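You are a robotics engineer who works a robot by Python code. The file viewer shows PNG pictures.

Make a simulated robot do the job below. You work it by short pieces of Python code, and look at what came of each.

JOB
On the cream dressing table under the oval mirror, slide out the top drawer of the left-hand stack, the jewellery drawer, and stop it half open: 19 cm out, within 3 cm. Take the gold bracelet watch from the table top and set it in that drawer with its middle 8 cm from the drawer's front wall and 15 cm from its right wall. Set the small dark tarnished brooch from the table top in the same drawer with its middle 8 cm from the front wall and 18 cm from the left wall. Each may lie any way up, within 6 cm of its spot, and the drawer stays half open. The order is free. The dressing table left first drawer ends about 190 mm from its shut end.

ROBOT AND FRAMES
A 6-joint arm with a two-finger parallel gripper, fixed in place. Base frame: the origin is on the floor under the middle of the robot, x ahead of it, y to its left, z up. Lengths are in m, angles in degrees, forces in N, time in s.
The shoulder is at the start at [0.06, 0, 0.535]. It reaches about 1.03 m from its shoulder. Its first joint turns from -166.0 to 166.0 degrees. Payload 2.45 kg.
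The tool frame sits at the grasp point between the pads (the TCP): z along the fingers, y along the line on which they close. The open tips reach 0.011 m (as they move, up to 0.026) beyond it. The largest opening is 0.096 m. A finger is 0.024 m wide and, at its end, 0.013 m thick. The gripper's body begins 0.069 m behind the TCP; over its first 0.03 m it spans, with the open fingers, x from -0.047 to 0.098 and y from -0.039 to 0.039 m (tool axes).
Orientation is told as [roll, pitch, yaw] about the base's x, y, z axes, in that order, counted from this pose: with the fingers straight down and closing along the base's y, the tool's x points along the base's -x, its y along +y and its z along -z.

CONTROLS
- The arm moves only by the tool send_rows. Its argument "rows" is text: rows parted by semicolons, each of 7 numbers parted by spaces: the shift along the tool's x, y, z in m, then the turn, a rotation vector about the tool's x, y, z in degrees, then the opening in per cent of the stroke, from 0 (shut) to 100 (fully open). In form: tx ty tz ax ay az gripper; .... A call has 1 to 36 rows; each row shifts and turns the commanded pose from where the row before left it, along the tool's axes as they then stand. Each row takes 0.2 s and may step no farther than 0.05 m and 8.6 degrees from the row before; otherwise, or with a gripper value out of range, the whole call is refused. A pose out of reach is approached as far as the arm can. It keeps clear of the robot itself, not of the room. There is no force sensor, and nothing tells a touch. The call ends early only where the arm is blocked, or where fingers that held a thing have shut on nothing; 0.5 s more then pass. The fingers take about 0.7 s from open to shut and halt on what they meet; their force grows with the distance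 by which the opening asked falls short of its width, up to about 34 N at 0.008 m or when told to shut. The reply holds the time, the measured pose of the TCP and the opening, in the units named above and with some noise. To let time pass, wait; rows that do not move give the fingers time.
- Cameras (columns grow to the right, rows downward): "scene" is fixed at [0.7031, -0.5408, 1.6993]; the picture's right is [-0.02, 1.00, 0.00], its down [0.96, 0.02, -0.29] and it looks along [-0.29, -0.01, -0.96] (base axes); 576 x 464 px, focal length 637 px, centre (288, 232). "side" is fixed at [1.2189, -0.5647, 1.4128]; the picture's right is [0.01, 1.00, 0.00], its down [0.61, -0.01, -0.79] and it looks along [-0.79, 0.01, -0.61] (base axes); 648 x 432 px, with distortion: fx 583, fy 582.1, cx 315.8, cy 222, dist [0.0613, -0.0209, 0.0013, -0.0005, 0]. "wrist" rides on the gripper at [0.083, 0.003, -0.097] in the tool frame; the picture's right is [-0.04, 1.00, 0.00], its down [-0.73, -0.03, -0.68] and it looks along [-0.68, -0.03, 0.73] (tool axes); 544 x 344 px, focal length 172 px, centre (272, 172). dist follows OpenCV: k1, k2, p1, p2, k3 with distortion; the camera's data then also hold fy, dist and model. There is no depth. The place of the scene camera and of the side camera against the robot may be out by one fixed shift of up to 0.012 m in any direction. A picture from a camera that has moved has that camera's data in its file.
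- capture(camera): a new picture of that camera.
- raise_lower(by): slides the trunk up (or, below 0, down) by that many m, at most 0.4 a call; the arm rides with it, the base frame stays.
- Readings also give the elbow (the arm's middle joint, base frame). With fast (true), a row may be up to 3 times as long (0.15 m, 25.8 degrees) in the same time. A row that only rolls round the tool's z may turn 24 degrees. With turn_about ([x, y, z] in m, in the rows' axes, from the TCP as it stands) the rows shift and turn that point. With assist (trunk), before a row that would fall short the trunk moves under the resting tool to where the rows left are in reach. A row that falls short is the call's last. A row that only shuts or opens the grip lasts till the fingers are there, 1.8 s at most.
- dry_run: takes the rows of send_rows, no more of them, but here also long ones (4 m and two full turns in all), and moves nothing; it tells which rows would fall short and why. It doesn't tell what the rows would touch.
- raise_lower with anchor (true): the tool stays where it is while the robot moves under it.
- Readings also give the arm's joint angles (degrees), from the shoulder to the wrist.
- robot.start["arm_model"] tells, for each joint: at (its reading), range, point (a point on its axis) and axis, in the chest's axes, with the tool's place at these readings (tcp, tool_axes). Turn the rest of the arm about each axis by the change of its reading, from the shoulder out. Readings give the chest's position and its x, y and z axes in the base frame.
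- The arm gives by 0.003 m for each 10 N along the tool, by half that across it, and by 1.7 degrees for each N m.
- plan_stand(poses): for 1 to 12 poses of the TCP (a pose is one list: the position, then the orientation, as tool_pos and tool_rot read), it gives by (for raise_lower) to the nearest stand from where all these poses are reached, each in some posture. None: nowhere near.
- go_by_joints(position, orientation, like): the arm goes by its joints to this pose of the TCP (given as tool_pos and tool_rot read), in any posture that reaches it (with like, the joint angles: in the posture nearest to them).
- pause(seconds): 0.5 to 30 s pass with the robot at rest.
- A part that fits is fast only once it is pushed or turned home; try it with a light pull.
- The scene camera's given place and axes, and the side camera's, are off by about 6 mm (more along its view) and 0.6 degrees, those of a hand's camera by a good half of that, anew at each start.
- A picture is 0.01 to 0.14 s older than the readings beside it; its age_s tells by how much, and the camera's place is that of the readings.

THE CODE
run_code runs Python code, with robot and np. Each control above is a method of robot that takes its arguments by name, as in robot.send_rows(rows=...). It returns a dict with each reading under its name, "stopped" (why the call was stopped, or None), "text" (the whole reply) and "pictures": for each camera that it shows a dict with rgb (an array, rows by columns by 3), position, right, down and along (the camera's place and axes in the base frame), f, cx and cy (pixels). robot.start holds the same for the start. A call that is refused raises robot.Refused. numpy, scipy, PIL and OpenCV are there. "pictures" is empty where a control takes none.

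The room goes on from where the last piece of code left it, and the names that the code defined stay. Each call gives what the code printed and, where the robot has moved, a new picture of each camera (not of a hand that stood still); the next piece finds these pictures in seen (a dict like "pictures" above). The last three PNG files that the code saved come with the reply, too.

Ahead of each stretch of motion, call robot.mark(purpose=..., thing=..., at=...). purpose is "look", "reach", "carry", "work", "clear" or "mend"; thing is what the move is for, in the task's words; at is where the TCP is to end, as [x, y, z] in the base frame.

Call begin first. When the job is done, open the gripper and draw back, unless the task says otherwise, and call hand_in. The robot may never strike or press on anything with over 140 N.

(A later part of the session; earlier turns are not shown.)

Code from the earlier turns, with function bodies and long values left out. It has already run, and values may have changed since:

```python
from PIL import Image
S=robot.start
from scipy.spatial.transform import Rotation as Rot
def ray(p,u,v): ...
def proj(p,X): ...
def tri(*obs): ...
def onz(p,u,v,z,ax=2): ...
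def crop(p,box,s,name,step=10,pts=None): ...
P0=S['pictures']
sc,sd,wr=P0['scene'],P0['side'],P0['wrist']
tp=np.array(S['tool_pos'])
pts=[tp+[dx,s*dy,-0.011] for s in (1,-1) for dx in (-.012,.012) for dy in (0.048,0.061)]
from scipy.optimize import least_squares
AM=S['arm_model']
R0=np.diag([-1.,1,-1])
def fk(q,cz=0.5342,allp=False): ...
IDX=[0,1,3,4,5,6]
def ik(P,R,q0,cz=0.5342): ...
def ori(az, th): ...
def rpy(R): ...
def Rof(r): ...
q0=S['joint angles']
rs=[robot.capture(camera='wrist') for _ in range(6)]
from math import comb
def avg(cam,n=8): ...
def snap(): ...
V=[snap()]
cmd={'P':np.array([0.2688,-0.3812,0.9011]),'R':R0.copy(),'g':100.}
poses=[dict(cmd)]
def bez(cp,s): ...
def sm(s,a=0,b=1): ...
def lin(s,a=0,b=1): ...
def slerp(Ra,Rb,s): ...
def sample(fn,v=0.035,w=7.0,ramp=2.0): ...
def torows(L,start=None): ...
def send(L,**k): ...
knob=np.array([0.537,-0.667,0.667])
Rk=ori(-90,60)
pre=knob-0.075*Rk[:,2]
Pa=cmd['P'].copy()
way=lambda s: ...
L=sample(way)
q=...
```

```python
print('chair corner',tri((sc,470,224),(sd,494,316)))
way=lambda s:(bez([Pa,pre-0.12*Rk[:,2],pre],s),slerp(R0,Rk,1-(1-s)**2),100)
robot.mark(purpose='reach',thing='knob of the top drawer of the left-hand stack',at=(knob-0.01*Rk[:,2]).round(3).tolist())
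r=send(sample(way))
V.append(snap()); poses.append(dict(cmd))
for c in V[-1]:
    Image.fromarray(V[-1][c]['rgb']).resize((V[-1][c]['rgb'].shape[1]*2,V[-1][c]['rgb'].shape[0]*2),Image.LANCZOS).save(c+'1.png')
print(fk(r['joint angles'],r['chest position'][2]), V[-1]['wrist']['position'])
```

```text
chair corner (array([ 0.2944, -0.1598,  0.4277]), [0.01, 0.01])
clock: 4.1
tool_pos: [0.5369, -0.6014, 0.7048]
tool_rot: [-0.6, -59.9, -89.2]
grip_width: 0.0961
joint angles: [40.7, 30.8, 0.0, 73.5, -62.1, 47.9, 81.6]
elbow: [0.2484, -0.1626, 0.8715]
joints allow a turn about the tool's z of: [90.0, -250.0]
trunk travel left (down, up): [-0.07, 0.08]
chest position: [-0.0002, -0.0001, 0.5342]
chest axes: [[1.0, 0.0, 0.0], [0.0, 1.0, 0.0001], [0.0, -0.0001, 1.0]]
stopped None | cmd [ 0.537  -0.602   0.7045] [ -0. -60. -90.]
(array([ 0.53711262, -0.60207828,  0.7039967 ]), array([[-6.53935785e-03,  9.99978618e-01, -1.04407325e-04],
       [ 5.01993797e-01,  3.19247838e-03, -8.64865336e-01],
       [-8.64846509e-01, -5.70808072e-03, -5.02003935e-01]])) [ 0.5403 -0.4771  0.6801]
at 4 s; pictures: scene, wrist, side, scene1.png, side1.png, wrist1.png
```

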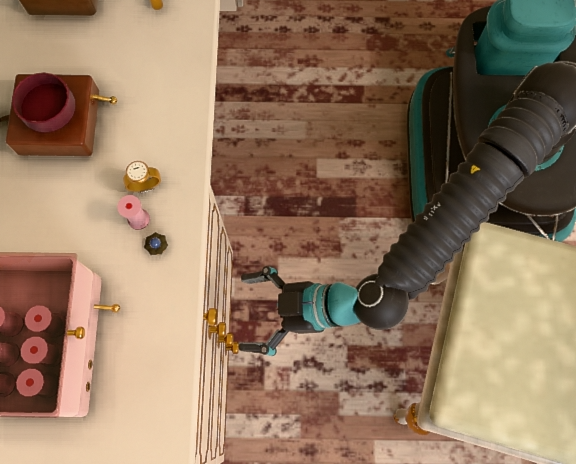

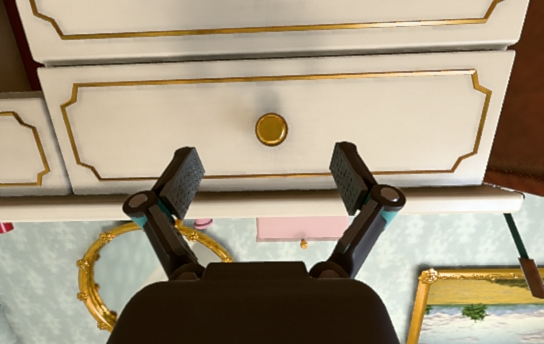

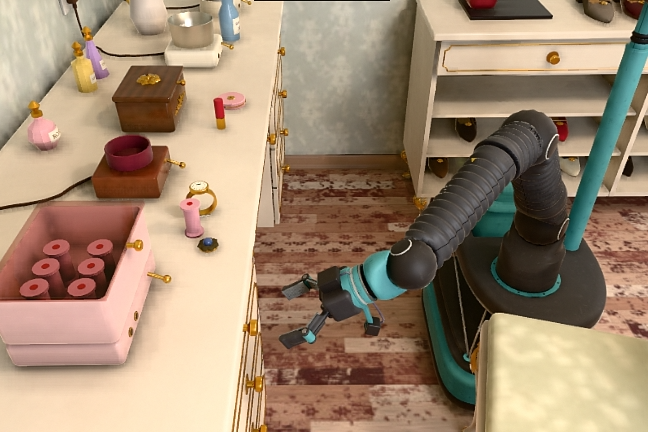

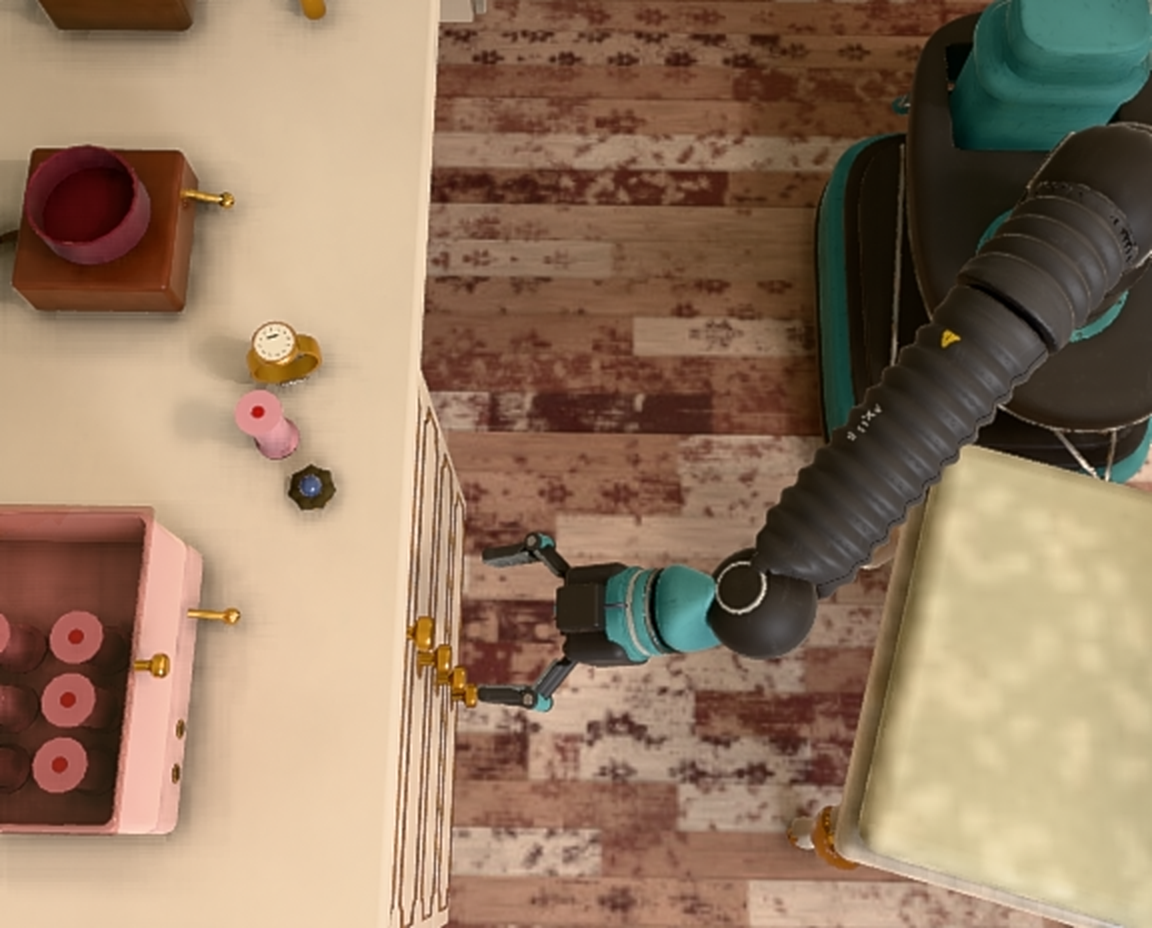

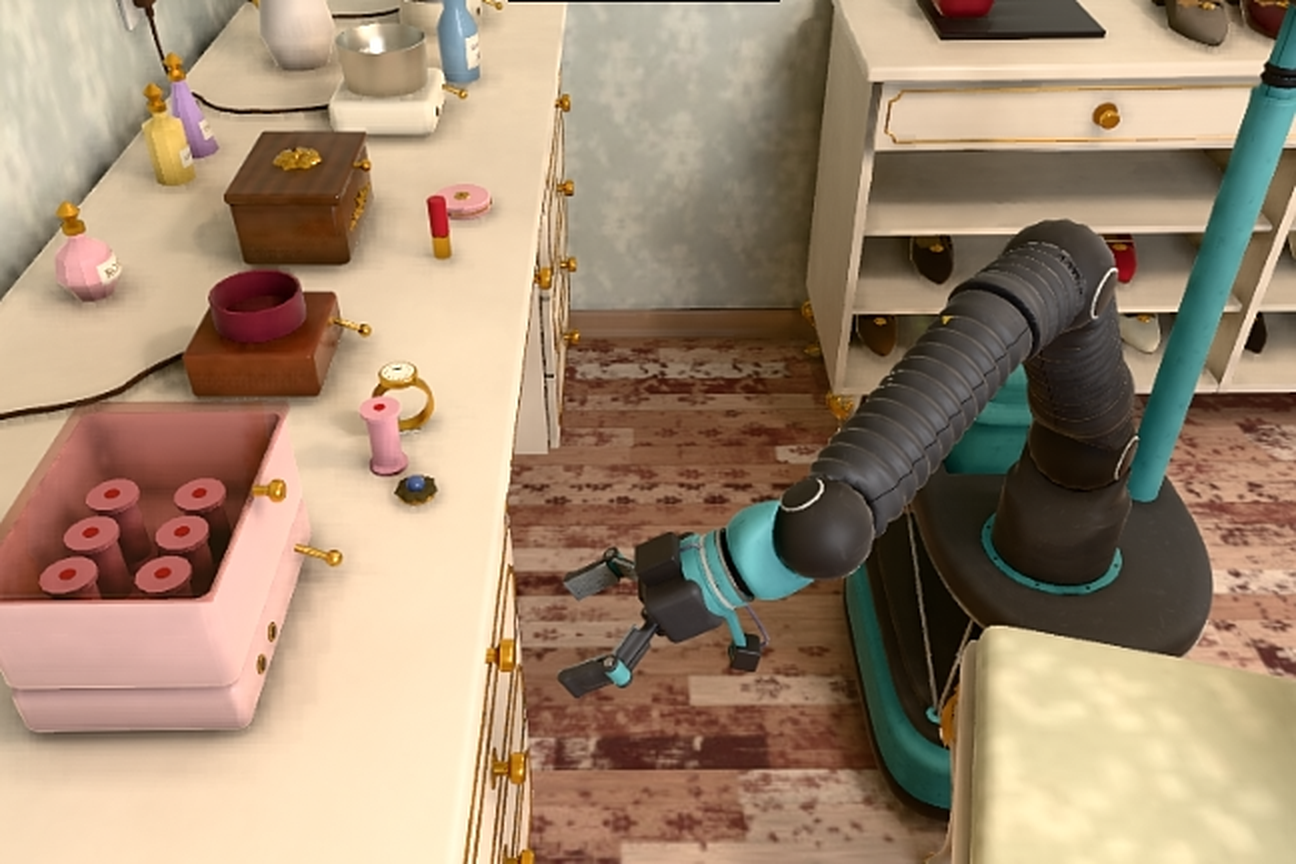

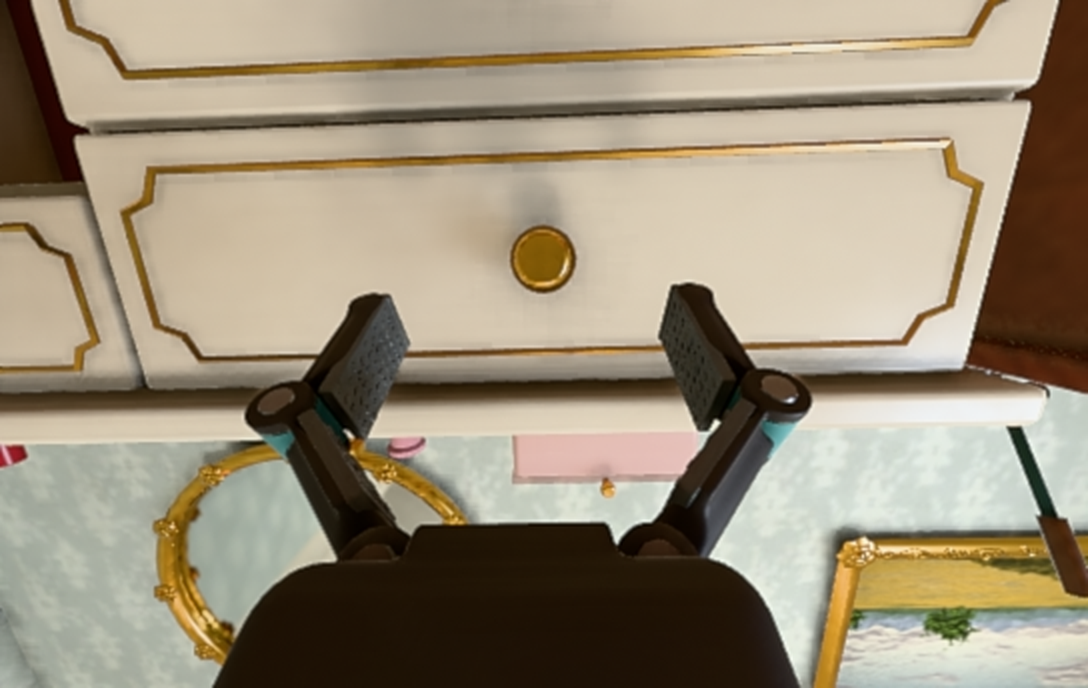

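```python
def fpts(P,R,w=.048,z=.011): return [P+R@[dx,s*dy,z] for s in (1,-1) for dx in (-.012,.012) for dy in (w,w+.013)]
pts=fpts(cmd['P'],cmd['R'])+[cmd['P']+cmd['R']@[.083,.003,-.097],cmd['P']+cmd['R']@[0,0,-.2216]]
crop(V[1]['scene'],(200,255,320,365),9,'a.png',pts=pts)
crop(V[1]['side'],(270,250,400,360),9,'b.png',pts=pts)
crop(V[1]['wrist'],(170,100,380,260),6,'c.png',pts=pts+[knob])
```

```text
at 4 s; pictures: a.png, b.png, c.png
```

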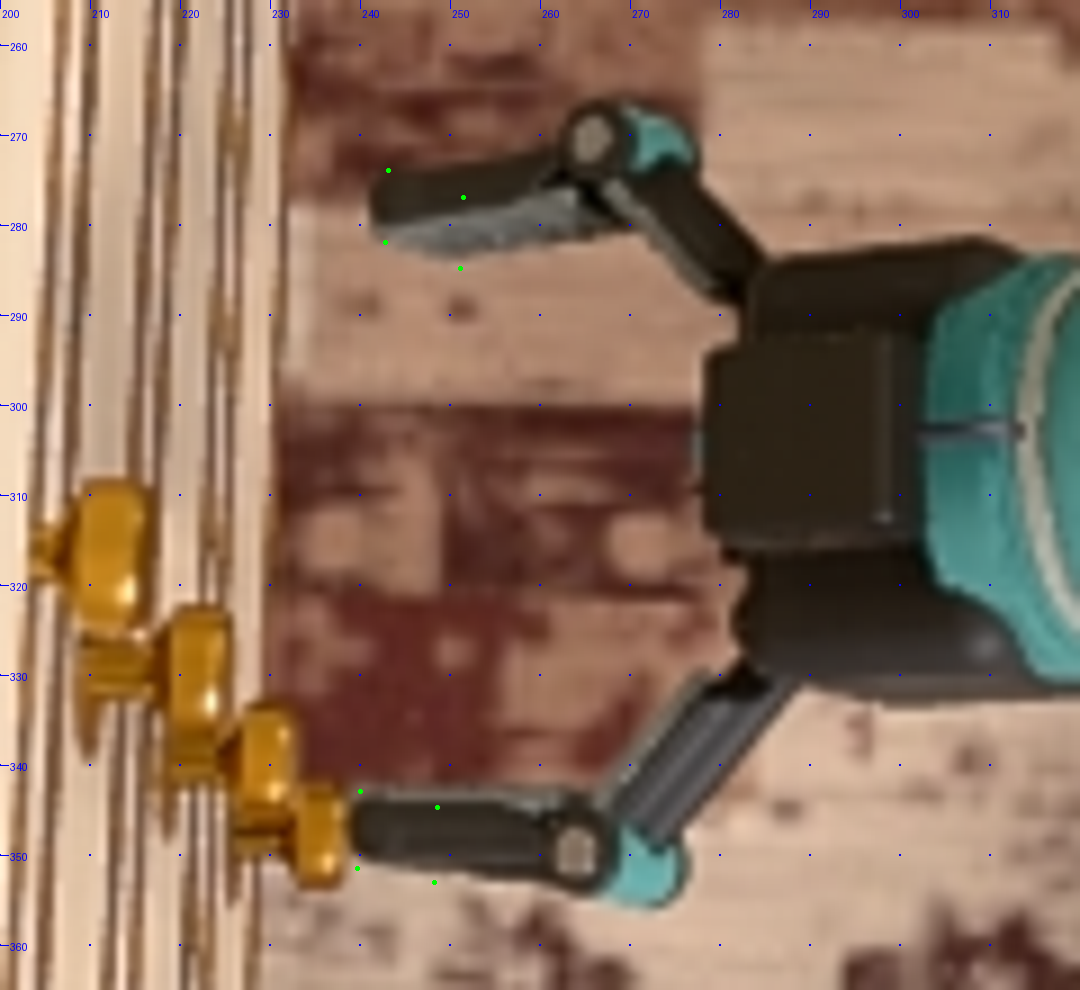

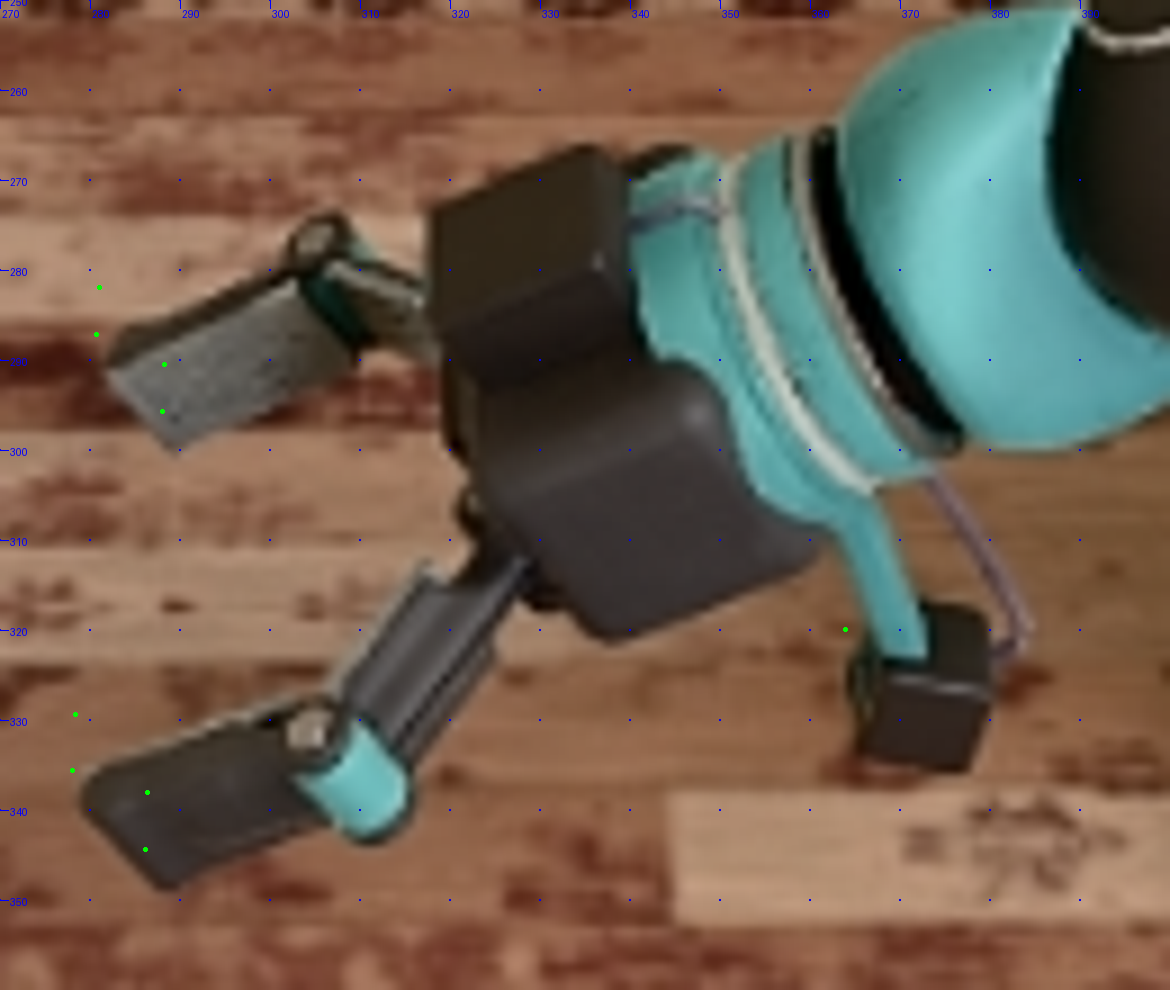

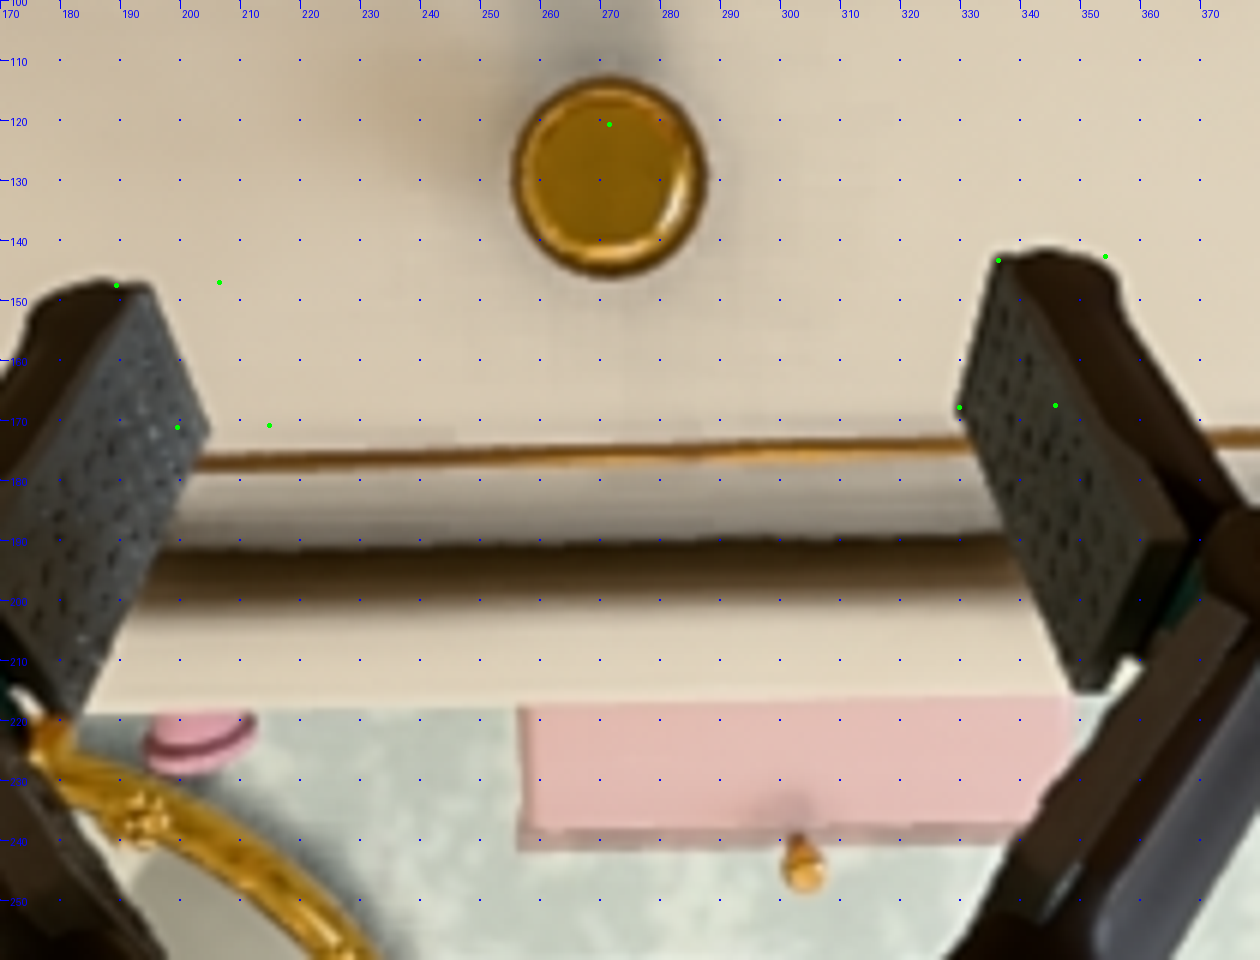

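```python
crop(V[1]['wrist'],(0,20,130,230),5,'a.png')
crop(V[1]['wrist'],(420,10,544,220),5,'b.png')
crop(V[0]['wrist'],(50,55,170,145),9,'c.png')
```

```text
at 4 s; pictures: a.png, b.png, c.png
```

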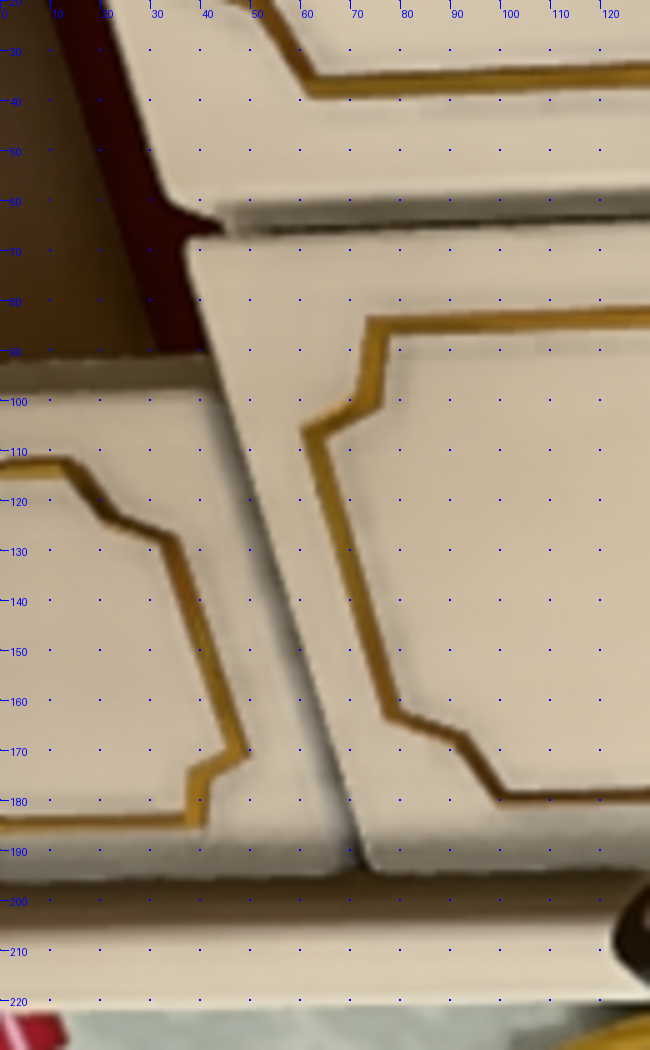

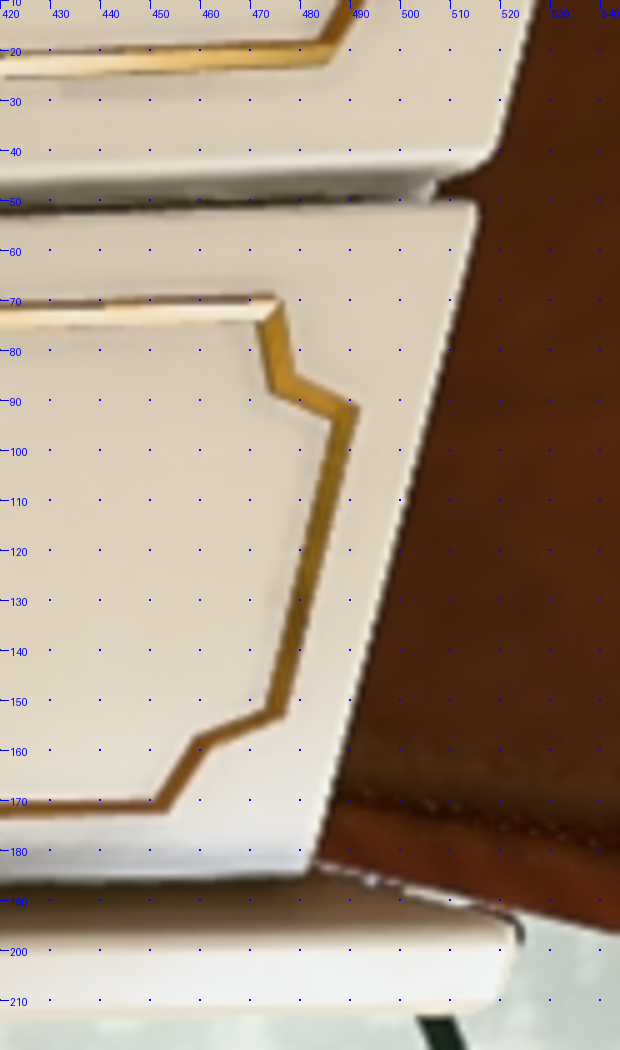

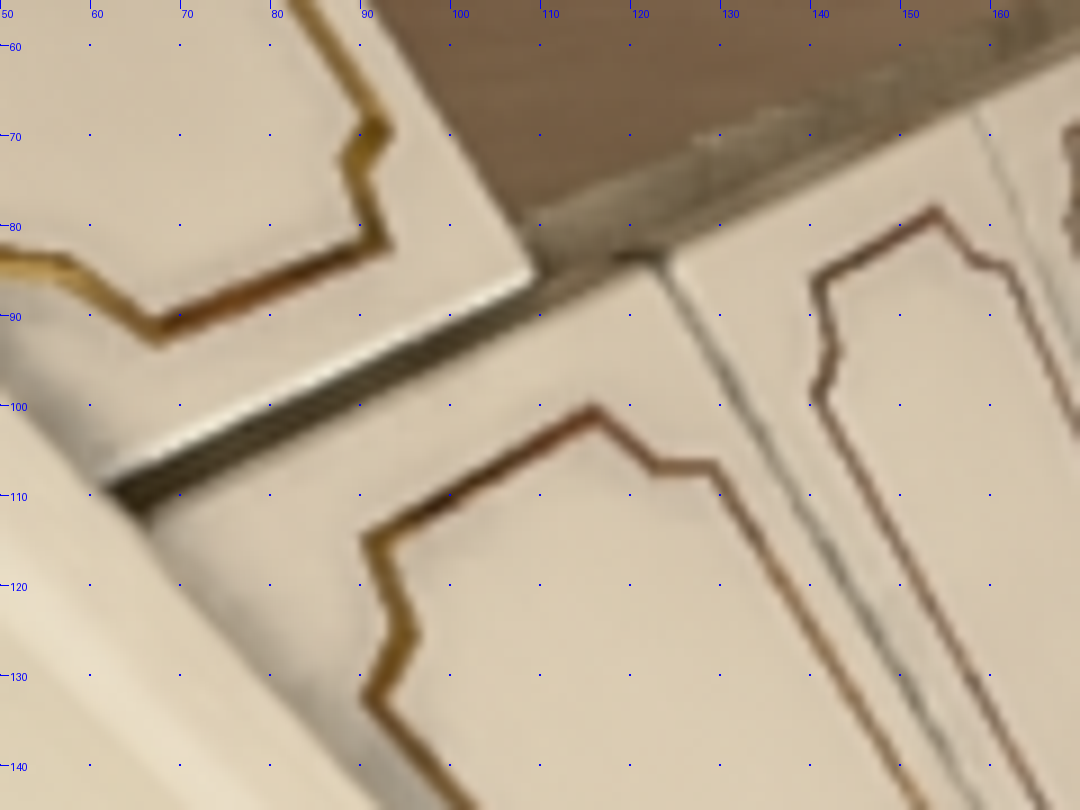

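```python
def Cm(p): 
    M=np.c_[p['right'],p['down'],p['along']]; u,_,vt=np.linalg.svd(M); return u@vt
Ct=R0.T@Cm(wr); ct=R0.T@(wr['position']-np.array([0.2688,-0.3812,0.9011]))
def toolpose(v):
    R=Cm(v['wrist'])@Ct.T; return v['wrist']['position']-R@ct,R
print(ct,toolpose(V[1])[0],rpy(toolpose(V[1])[1]))
# world observations: name -> [(cam,view,u,v,sigma)]
W={
'knob1':[('scene',0,212.2,316.4,.5),('side',0,253.5,327.7,.5),('wrist',1,271.6,129.5,.5)],
'knob2':[('scene',0,222,329.3,.5),('side',0,258.7,384,.5)],
'knob3':[('scene',0,229.6,339,.7),('wrist',0,203.5,133,.7)],
'knob4':[('scene',0,235.5,348,.7),('wrist',0,212.7,116,.7)],
'rtop':[('scene',0,128.9,206,.3),('side',0,189.7,203.5,.3),('wrist',0,23.2,216.8,.4)],
'gem':[('scene',0,155.2,242.8,.5),('side',0,207.9,241.5,.6),('wrist',0,87.5,204.7,.8)],
'dial':[('scene',0,137,171,.4),('side',0,198.9,185.7,.4)],
'ball':[('scene',0,116,308,.7),('side',0,167,278.5,.7),('wrist',0,98.5,234,.7)],
'ball2':[('scene',0,113.5,100,.7),('side',0,182.3,164.5,.7)],
'bknob':[('scene',0,79.5,332.5,.7),('side',0,138.5,245,.7),('wrist',0,72,297,1.),('wrist',1,304,244.8,.7)],
't1':[('wrist',0,115.8,101,.6),('wrist',1,62.5,106.5,.8)],
't2':[('wrist',0,129.2,107,.6),('wrist',1,75.5,85,.8)],
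't3':[('wrist',0,91.3,115,.6),('wrist',1,78.3,162.8,.8)],
't4':[('wrist',0,91.2,132.5,.6),('wrist',1,100.3,179,.8)],
't5':[('wrist',0,141,99,.6),('wrist',1,62.8,37.5,.8)],
't6':[('wrist',0,92.3,82.2,.6),('wrist',1,34,128,.8)],
't7':[('wrist',0,67.3,91.7,.6),('wrist',1,48,170.3,.8)],
}
# tool observations: (feature, sx, sy, cam, view,u,v,sigma)
T=[('k',-1,-1,'scene',0,364,95.5,.6),('k',-1,1,'scene',0,455.5,97,.6),('k',-1,-1,'side',0,379.8,115.7,.5),('k',-1,1,'side',0,449.6,115.2,.5),
('k',-1,-1,'scene',1,265.9,270.3,.4),('k',-1,1,'scene',1,263.9,349.5,.4),('k',-1,-1,'side',1,305.2,276.8,.5),('k',-1,1,'side',1,304.2,331.2,.4),
('k',1,-1,'wrist',0,137.5,200.3,.7),('k',1,1,'wrist',0,389.5,194,.7),
('p',1,-1,'wrist',0,195,147.3,.7),('p',-1,-1,'wrist',0,205.2,171.7,.7),('p',1,1,'wrist',0,335.6,142.5,.7),('p',-1,1,'wrist',0,329,168.5,.7),
('p',-1,-1,'side',1,281.5,291,.7),('p',1,-1,'side',1,289.3,300.2,.7),('p',-1,-1,'side',0,385.8,139.3,.8),('p',-1,1,'side',0,438,138.7,.8),
('p',-1,-1,'scene',0,370,111.8,.8),('p',-1,1,'scene',0,438,113,.8)]
def corr(p,d):
    C=Cm(p); q=dict(p); q['position']=p['position']+C@d[:3]; C=C@Rot.from_rotvec(d[3:]).as_matrix()
    q['right'],q['down'],q['along']=C.T; return q
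def getcam(x,c,i):
    if c=='scene': return corr(V[i][c],x[0:6])
    if c=='side': return corr(V[i][c],x[6:12])
    P,R=gettool(x,i); p=dict(V[i][c]); p['position']=P+R@ct; p['right'],p['down'],p['along']=(R@Ct).T
    return corr(p,x[12:18])
NV=0
def gettool(x,i):
    P,R=toolpose(V[i]); i%=len(V)
    if i>=NV: return P,R
    d=x[24+6*i:30+6*i]; return P+d[:3],Rot.from_rotvec(d[3:]).as_matrix()@R
def BA():
    global NV,XB,WP
    NV=len(V); names=list(W); n0=24+6*NV
    x0=np.r_[np.zeros(18),[.013,.061,-.032,.012,.048,.011],np.zeros(6*NV),np.concatenate([tri(*[(V[i][c],u,v) for c,i,u,v,s in W[n]])[0] for n in names])]
    d=np.radians
    sg=np.r_[[.007,.007,.011,d(.6),d(.6),d(.6)]*2,[.0035,.0035,.006,d(.35),d(.35),d(.35)],[.002,.003,.004,.0007,.0005,.001],[.0006]*3*0,np.tile([.0006]*3+[d(.12)]*3,NV)]
    def f(x):
        r=[(x[:n0]-x0[:n0])/sg]; cams={}
        def gc(c,i):
            k=(c,i if c=='wrist' else 0)
            if k not in cams: cams[k]=getcam(x,c,i)
            return cams[k]
        for j,n in enumerate(names):
            for c,i,u,v,s in W[n]: r.append((proj(gc(c,i),x[n0+3*j:n0+3*j+3])-[u,v])/s)
        for ft,sx,sy,c,i,u,v,s in T:
            P,R=gettool(x,i); l=(x[18:21] if ft=='k' else x[21:24])*[sx,sy,1]
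            r.append((proj(gc(c,i),P+R@l)-[u,v])/s)
        g=lambda n:x[n0+3*names.index(n):n0+3*names.index(n)+3]
        for n in ('knob2','knob3','knob4'): r.append((g(n)-g('knob1'))[:2]/.001)
        return np.concatenate(r)
    s=least_squares(f,x0,x_scale=.003,loss='soft_l1',f_scale=2); XB=s.x
    sd_=np.sqrt(np.diag(np.linalg.inv(s.jac.T@s.jac)))
    print('rms',np.sqrt(np.mean(s.fun**2)).round(2),'max',np.abs(s.fun).max().round(1))
    for k,c in enumerate(('scene','side','wrist')): print(c,(XB[6*k:6*k+3]*1000).round(1),np.degrees(XB[6*k+3:6*k+6]).round(2))
    print('tool feats',XB[18:24].round(4))
    WP={n:XB[n0+3*j:n0+3*j+3] for j,n in enumerate(names)}
    for j,n in enumerate(names): print(n,WP[n].round(4),(sd_[n0+3*j:n0+3*j+3]*1000).round(1))
BA()
cam=lambda c,i=-1:getcam(XB,c,i)
w1=cam('wrist',1)
yf=np.mean([WP[n][1] for n in ('t1','t2','t3','t4')])
for u,v in [(37,67.5),(74,194),(516,50),(482,184.5),(62.5,106.5),(489.5,92.5),(75.5,85),(474,71.5),(100.3,179),(452,171)]: print((u,v),onz(w1,u,v,yf,1))
```

```text
[ 0.0829  0.0027 -0.0968] [ 0.53791743 -0.60244484  0.70318538] [ -0.45657842 -59.853468   -89.5022956 ]
rms 0.39 max 1.5
scene [ 5.1 -3.  -7.7] [-0.27 -0.05  0.44]
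side [ 2.8 -3.5 -2.1] [ 0.21 -0.26 -0.04]
wrist [ 5.1 -2.3  8.8] [-0.25  0.07 -0.02]
tool feats [ 0.0122  0.0616 -0.0359  0.0119  0.0482  0.0103]
knob1 [ 0.5419 -0.6645  0.6767] [0.7 1.2 1. ]
knob2 [ 0.5419 -0.6644  0.5257] [1.1 1.4 2.7]
knob3 [ 0.5415 -0.6644  0.3722] [1.1 1.5 5.5]
knob4 [ 0.542  -0.6646  0.2163] [1.2 1.6 7.7]
rtop [ 0.4102 -0.7719  0.8407] [1.  1.1 1.1]
gem [ 0.4503 -0.7413  0.7897] [1.1 1.2 1.5]
dial [ 0.3562 -0.7647  0.8408] [1.4 1.2 1.7]
ball [ 0.5506 -0.7887  0.7977] [1.3 1.4 1.7]
ball2 [ 0.2205 -0.8228  0.801 ] [2.7 1.8 3.2]
bknob [ 0.6007 -0.8006  0.9074] [1.3 1.4 1.6]
t1 [ 0.308  -0.6868  0.6447] [1.3 1.3 1.5]
t2 [ 0.3294 -0.6865  0.6231] [1.3 1.4 1.5]
t3 [ 0.3079 -0.6866  0.7086] [1.1 1.2 1.4]
t4 [ 0.3294 -0.687   0.7295] [1.1 1.2 1.3]
t5 [ 0.3293 -0.6863  0.5782] [1.5 1.5 1.7]
t6 [ 0.2679 -0.6864  0.6669] [1.3 1.2 1.5]
t7 [ 0.2677 -0.6866  0.7166] [1.1 1.2 1.4]
(37, 67.5) [ 0.2922 -0.6867  0.6046]
(74, 194) [ 0.291  -0.6867  0.7479]
(516, 50) [ 0.7904 -0.6867  0.6056]
(482, 184.5) [ 0.7906 -0.6867  0.7472]
(62.5, 106.5) [ 0.308  -0.6867  0.6446]
(489.5, 92.5) [ 0.7741 -0.6867  0.6448]
(75.5, 85) [ 0.3292 -0.6867  0.6231]
(474, 71.5) [ 0.7532 -0.6867  0.624 ]
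(100.3, 179) [ 0.3296 -0.6867  0.7293]
(452, 171) [ 0.7521 -0.6867  0.7297]
at 4 s; pictures: none, as the robot has not moved
```

```python
knob=np.array([0.5413,-0.6645,0.6770]); G=knob-0.013*Rk[:,2]; Pa=cmd['P'].copy()
robot.mark(purpose='reach',thing='knob of the top drawer of the left-hand stack',at=G.round(3).tolist())
L=sample(lambda s:(bez([Pa,G-0.03*Rk[:,2],G],s),Rk,100-48*lin(s,0,.7)),v=0.02,ramp=1.5)
L+=[(G,Rk,0)]
r=send(L)
A=snap()
crop(A['scene'],(180,270,280,360),9,'a.png'); crop(A['side'],(225,280,335,370),9,'b.png'); crop(A['wrist'],(190,110,350,270),5,'c.png')
```

```text
clock: 6.2
tool_pos: [0.5416, -0.6535, 0.6831]
tool_rot: [-0.1, -59.6, -89.8]
grip_width: 0.0275
joint angles: [43.8, 37.1, 0.0, 65.9, -60.2, 45.7, 78.2]
elbow: [0.2631, -0.1937, 0.8402]
joints allow a turn about the tool's z of: [90.0, -250.0]
trunk travel left (down, up): [-0.07, 0.08]
chest position: [-0.0001, -0.0001, 0.5342]
chest axes: [[1.0, 0.0001, -0.0001], [-0.0001, 1.0, 0.0002], [0.0001, -0.0002, 1.0]]
stopped None | cmd [ 0.5413 -0.6532  0.6835] [ -0. -60. -90.]
at 6 s; pictures: scene, wrist, side, a.png, b.png, c.png
```

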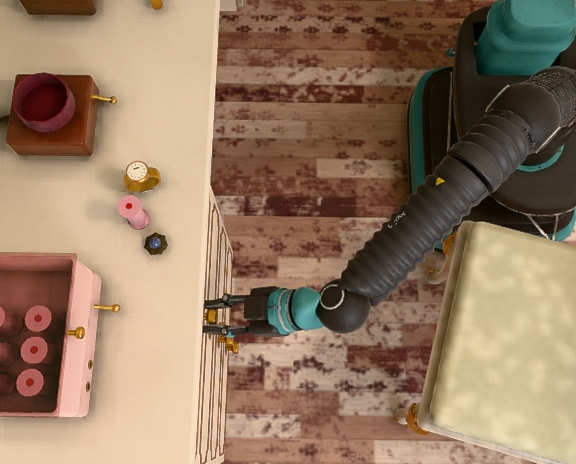

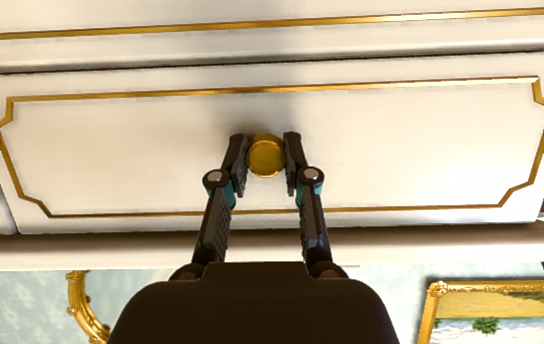

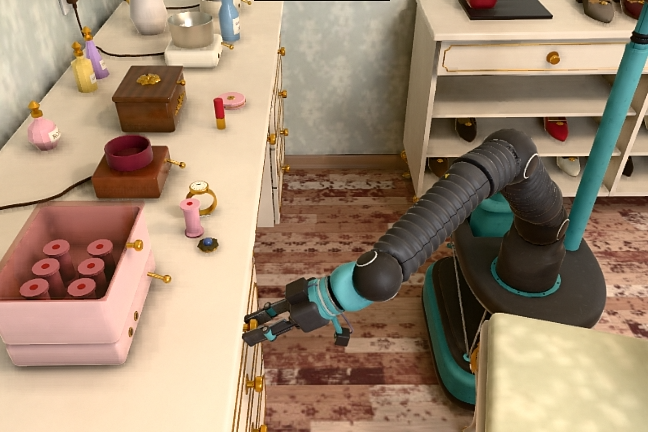

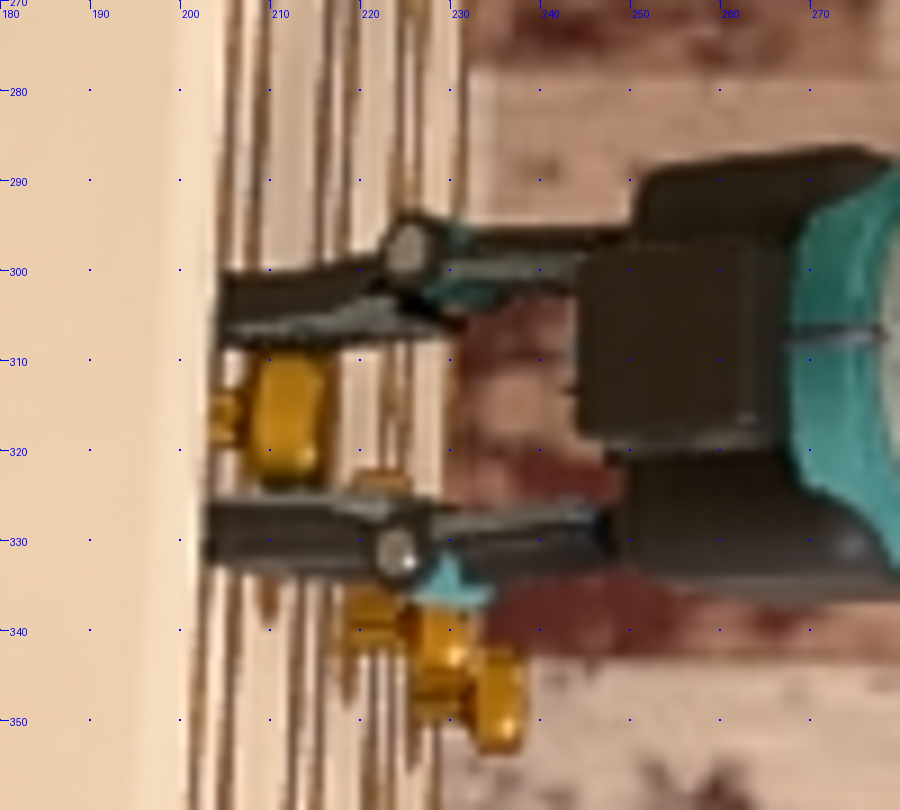

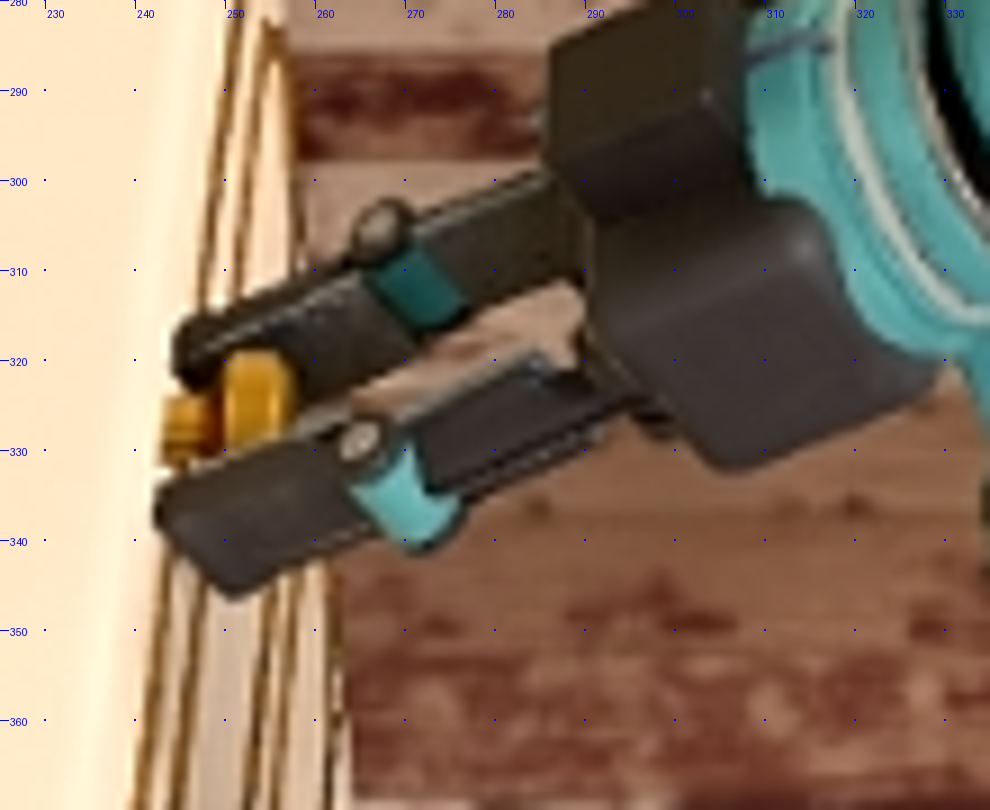

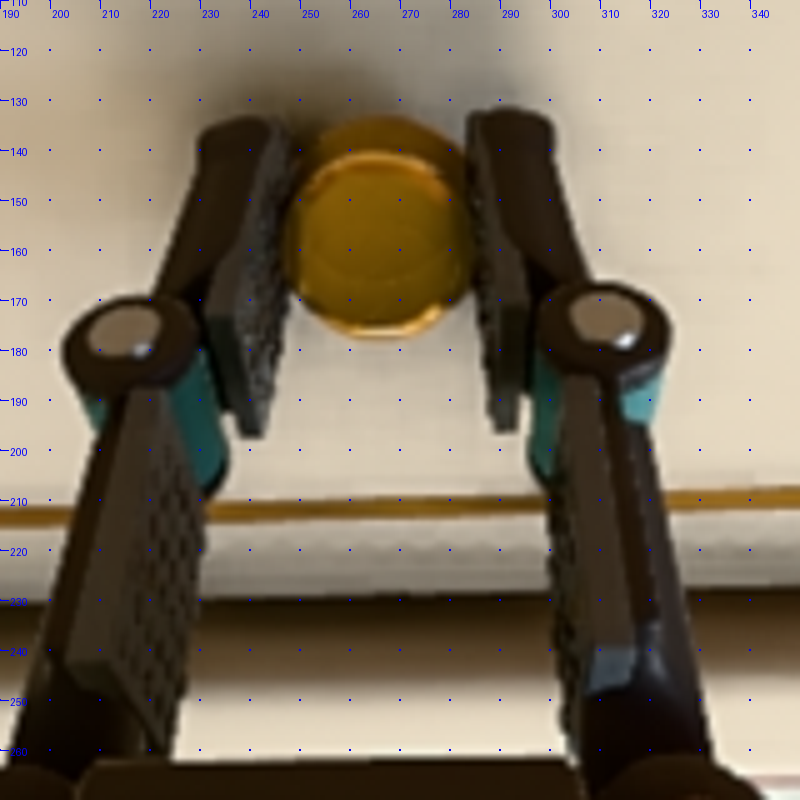

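```python
Pa=cmd['P'].copy(); E=Pa+[0,0.192,0]
robot.mark(purpose='work',thing='top drawer of the left-hand stack',at=E.round(3).tolist())
L=sample(lambda s:(Pa+(E-Pa)*s,Rk,0),v=0.016,ramp=3)
print(robot.dry_run(rows=torows(L))['text'])
r=send(L)
A=snap()
crop(A['scene'],(170,150,400,464),4,'a.png',step=20); crop(A['side'],(210,200,420,432),5,'b.png',step=20)
```

```text
every row is in reach
clock: 9.7
tool_pos: [0.5418, -0.4622, 0.6816]
tool_rot: [-0.3, -59.7, -89.9]
grip_width: 0.0275
joint angles: [29.3, 20.7, 0.0, 92.7, -68.5, 54.2, 98.2]
elbow: [0.2207, -0.09, 0.9128]
joints allow a turn about the tool's z of: [70.0, -270.0]
trunk travel left (down, up): [-0.07, 0.08]
chest position: [-0.0, -0.0002, 0.5341]
chest axes: [[1.0, 0.0002, -0.0003], [-0.0002, 1.0, 0.0004], [0.0003, -0.0004, 1.0]]
stopped None | cmd [ 0.5413 -0.4612  0.6835] [ -0. -60. -90.]
at 10 s; pictures: scene, wrist, side, a.png, b.png
```

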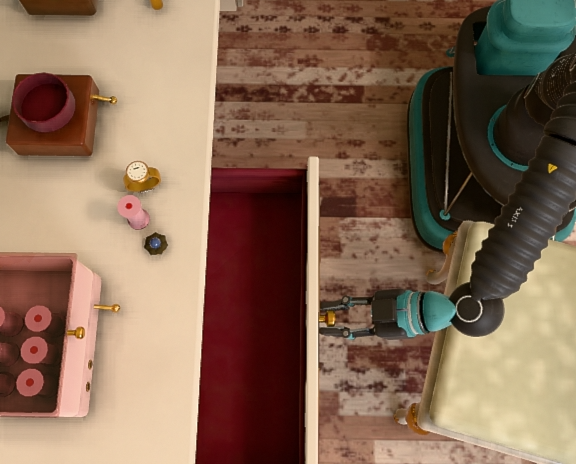

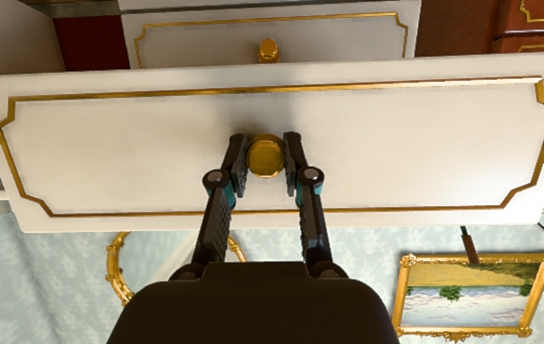

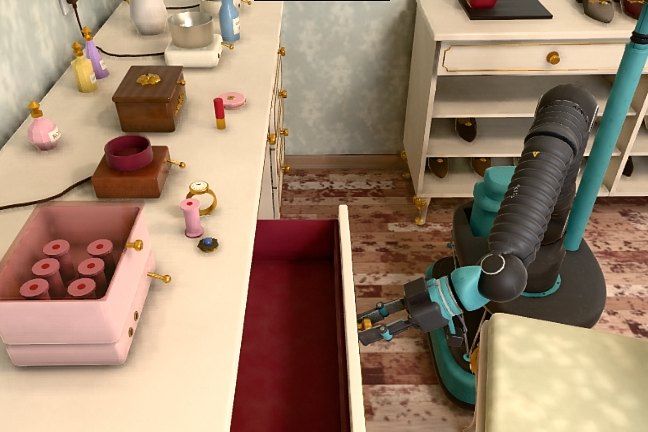

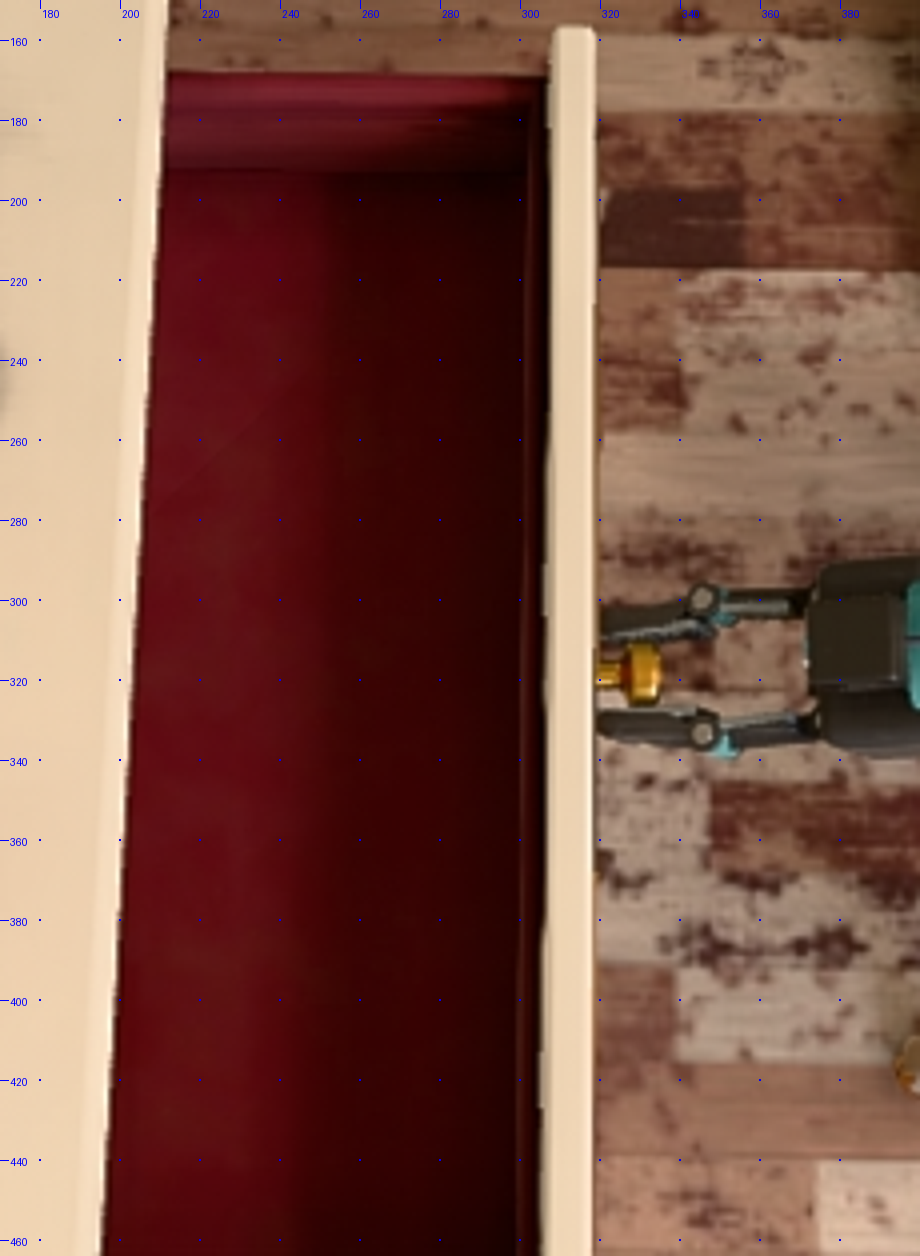

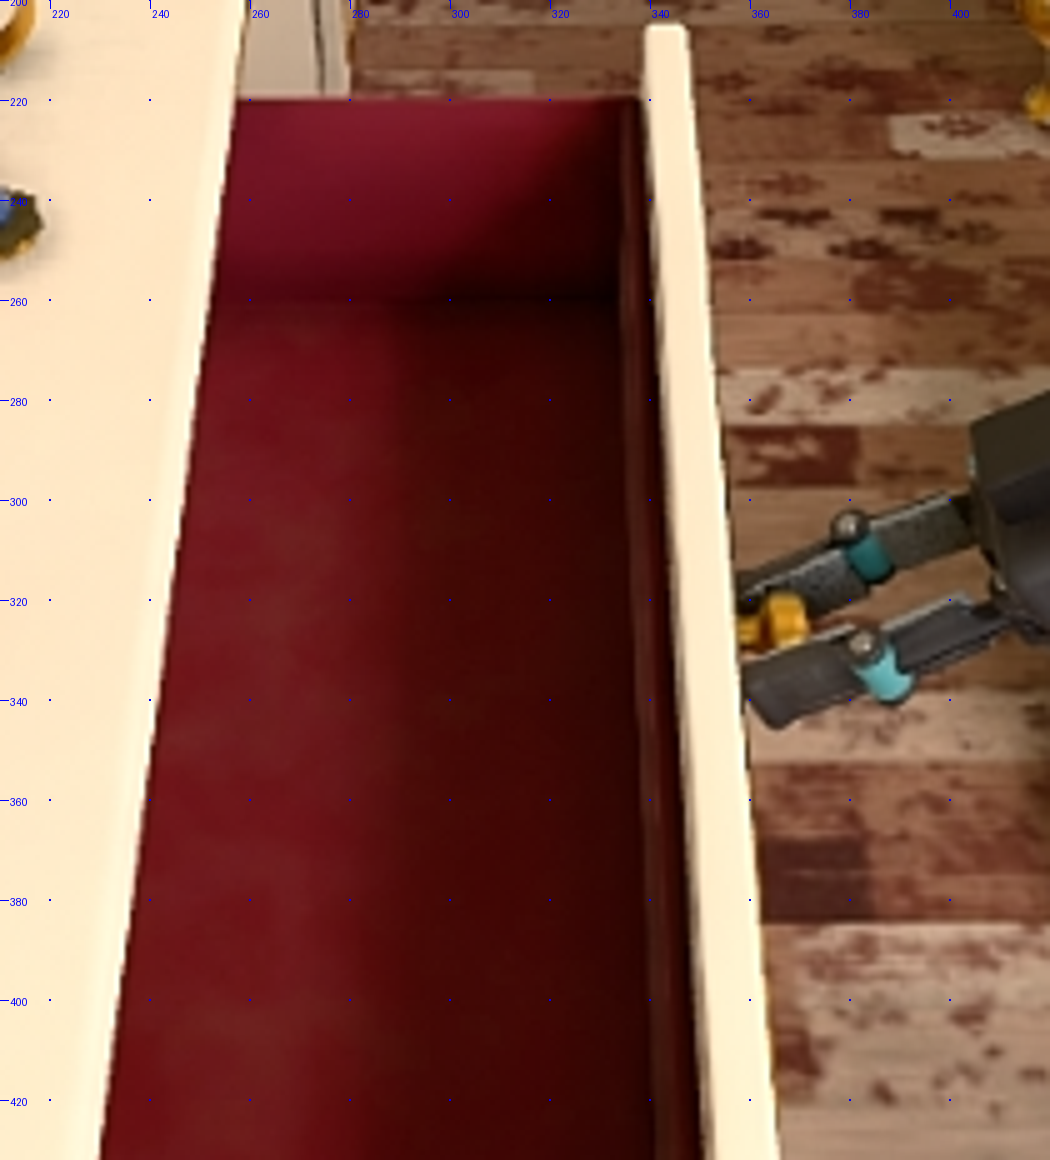

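```python
def fx(A,c):
    p=corr(A[c],XB[0:6] if c=='scene' else XB[6:12] if c=='side' else XB[12:18]); return p
s_,d_=fx(A,'scene'),fx(A,'side')
print('knob now',onz(s_,331.3,318.6,0.6767),'travel',onz(s_,331.3,318.6,0.6767)-onz(s_,212.2,316.4,0.6767))
print('front top corners',tri((s_,308.3,156.7),(d_,339,205)),tri((s_,318.6,157),(d_,347.3,205)))
print('side wall top outer',tri((s_,306.5,169),(d_,337.5,219.5)))
print('floor corner',tri((s_,301,193),(d_,332.5,260)))
print('front inner wall',[onz(s_,u,v,.722) for u,v in [(302,180),(300,350),(299,440)]],[onz(d_,u,v,.722) for u,v in [(334,230),(338,340),(341,420)]])
print('edge',[onz(s_,u,v,.772) for u,v in [(211.5,170),(203,320),(195,463)]],[onz(d_,u,v,.772) for u,v in [(257,220),(230,430)]])
def gam(p,g=.5):
    q=dict(p);q['rgb']=(255*(p['rgb']/255.)**g).astype(np.uint8);return q
crop(gam(s_),(260,150,330,210),12,'a.png'); crop(gam(d_),(290,195,360,275),12,'b.png')
w0=cam('wrist',0)
crop(gam(w0,.7),(40,175,110,225),14,'c.png')
for u,v in [(365,333),(377.5,335.7),(380.3,326.5),(368,324),(384.5,321)]:
    X=onz(cam('side',1),u,v,0.5375+.003+(.012 if u<384 else 0),0); P,R=gettool(XB,1); print('camera housing',(R.T@(X-P)).round(3))
```

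```text
knob now [ 0.5421 -0.4713  0.6767] travel [0.0003 0.1933 0.    ]
front top corners (array([ 0.2905, -0.5123,  0.7498]), [0.0004, 0.0004]) (array([ 0.2908, -0.4958,  0.7499]), [0.0001, 0.0001])
side wall top outer (array([ 0.3005, -0.5147,  0.7217]), [0.0001, 0.0001])
floor corner (array([ 0.3061, -0.5227,  0.6206]), [0.0005, 0.0005])
front inner wall [array([ 0.3203, -0.5221,  0.722 ]), array([ 0.5981, -0.5221,  0.722 ]), array([ 0.7289, -0.522 ,  0.722 ])] [array([ 0.3345, -0.5227,  0.722 ]), array([ 0.6103, -0.5251,  0.722 ]), array([ 0.7503, -0.5263,  0.722 ])]
edge [array([ 0.3251, -0.6656,  0.772 ]), array([ 0.5622, -0.666 ,  0.772 ]), array([ 0.7603, -0.6661,  0.772 ])] [array([ 0.3671, -0.6654,  0.772 ]), array([ 0.7965, -0.6665,  0.772 ])]
camera housing [ 0.089  0.015 -0.094]
camera housing [ 0.106  0.015 -0.109]
camera housing [ 0.088  0.015 -0.123]
camera housing [ 0.072  0.015 -0.108]
camera housing [ 0.092  0.003 -0.13 ]
at 10 s; pictures: a.png, b.png, c.png
```

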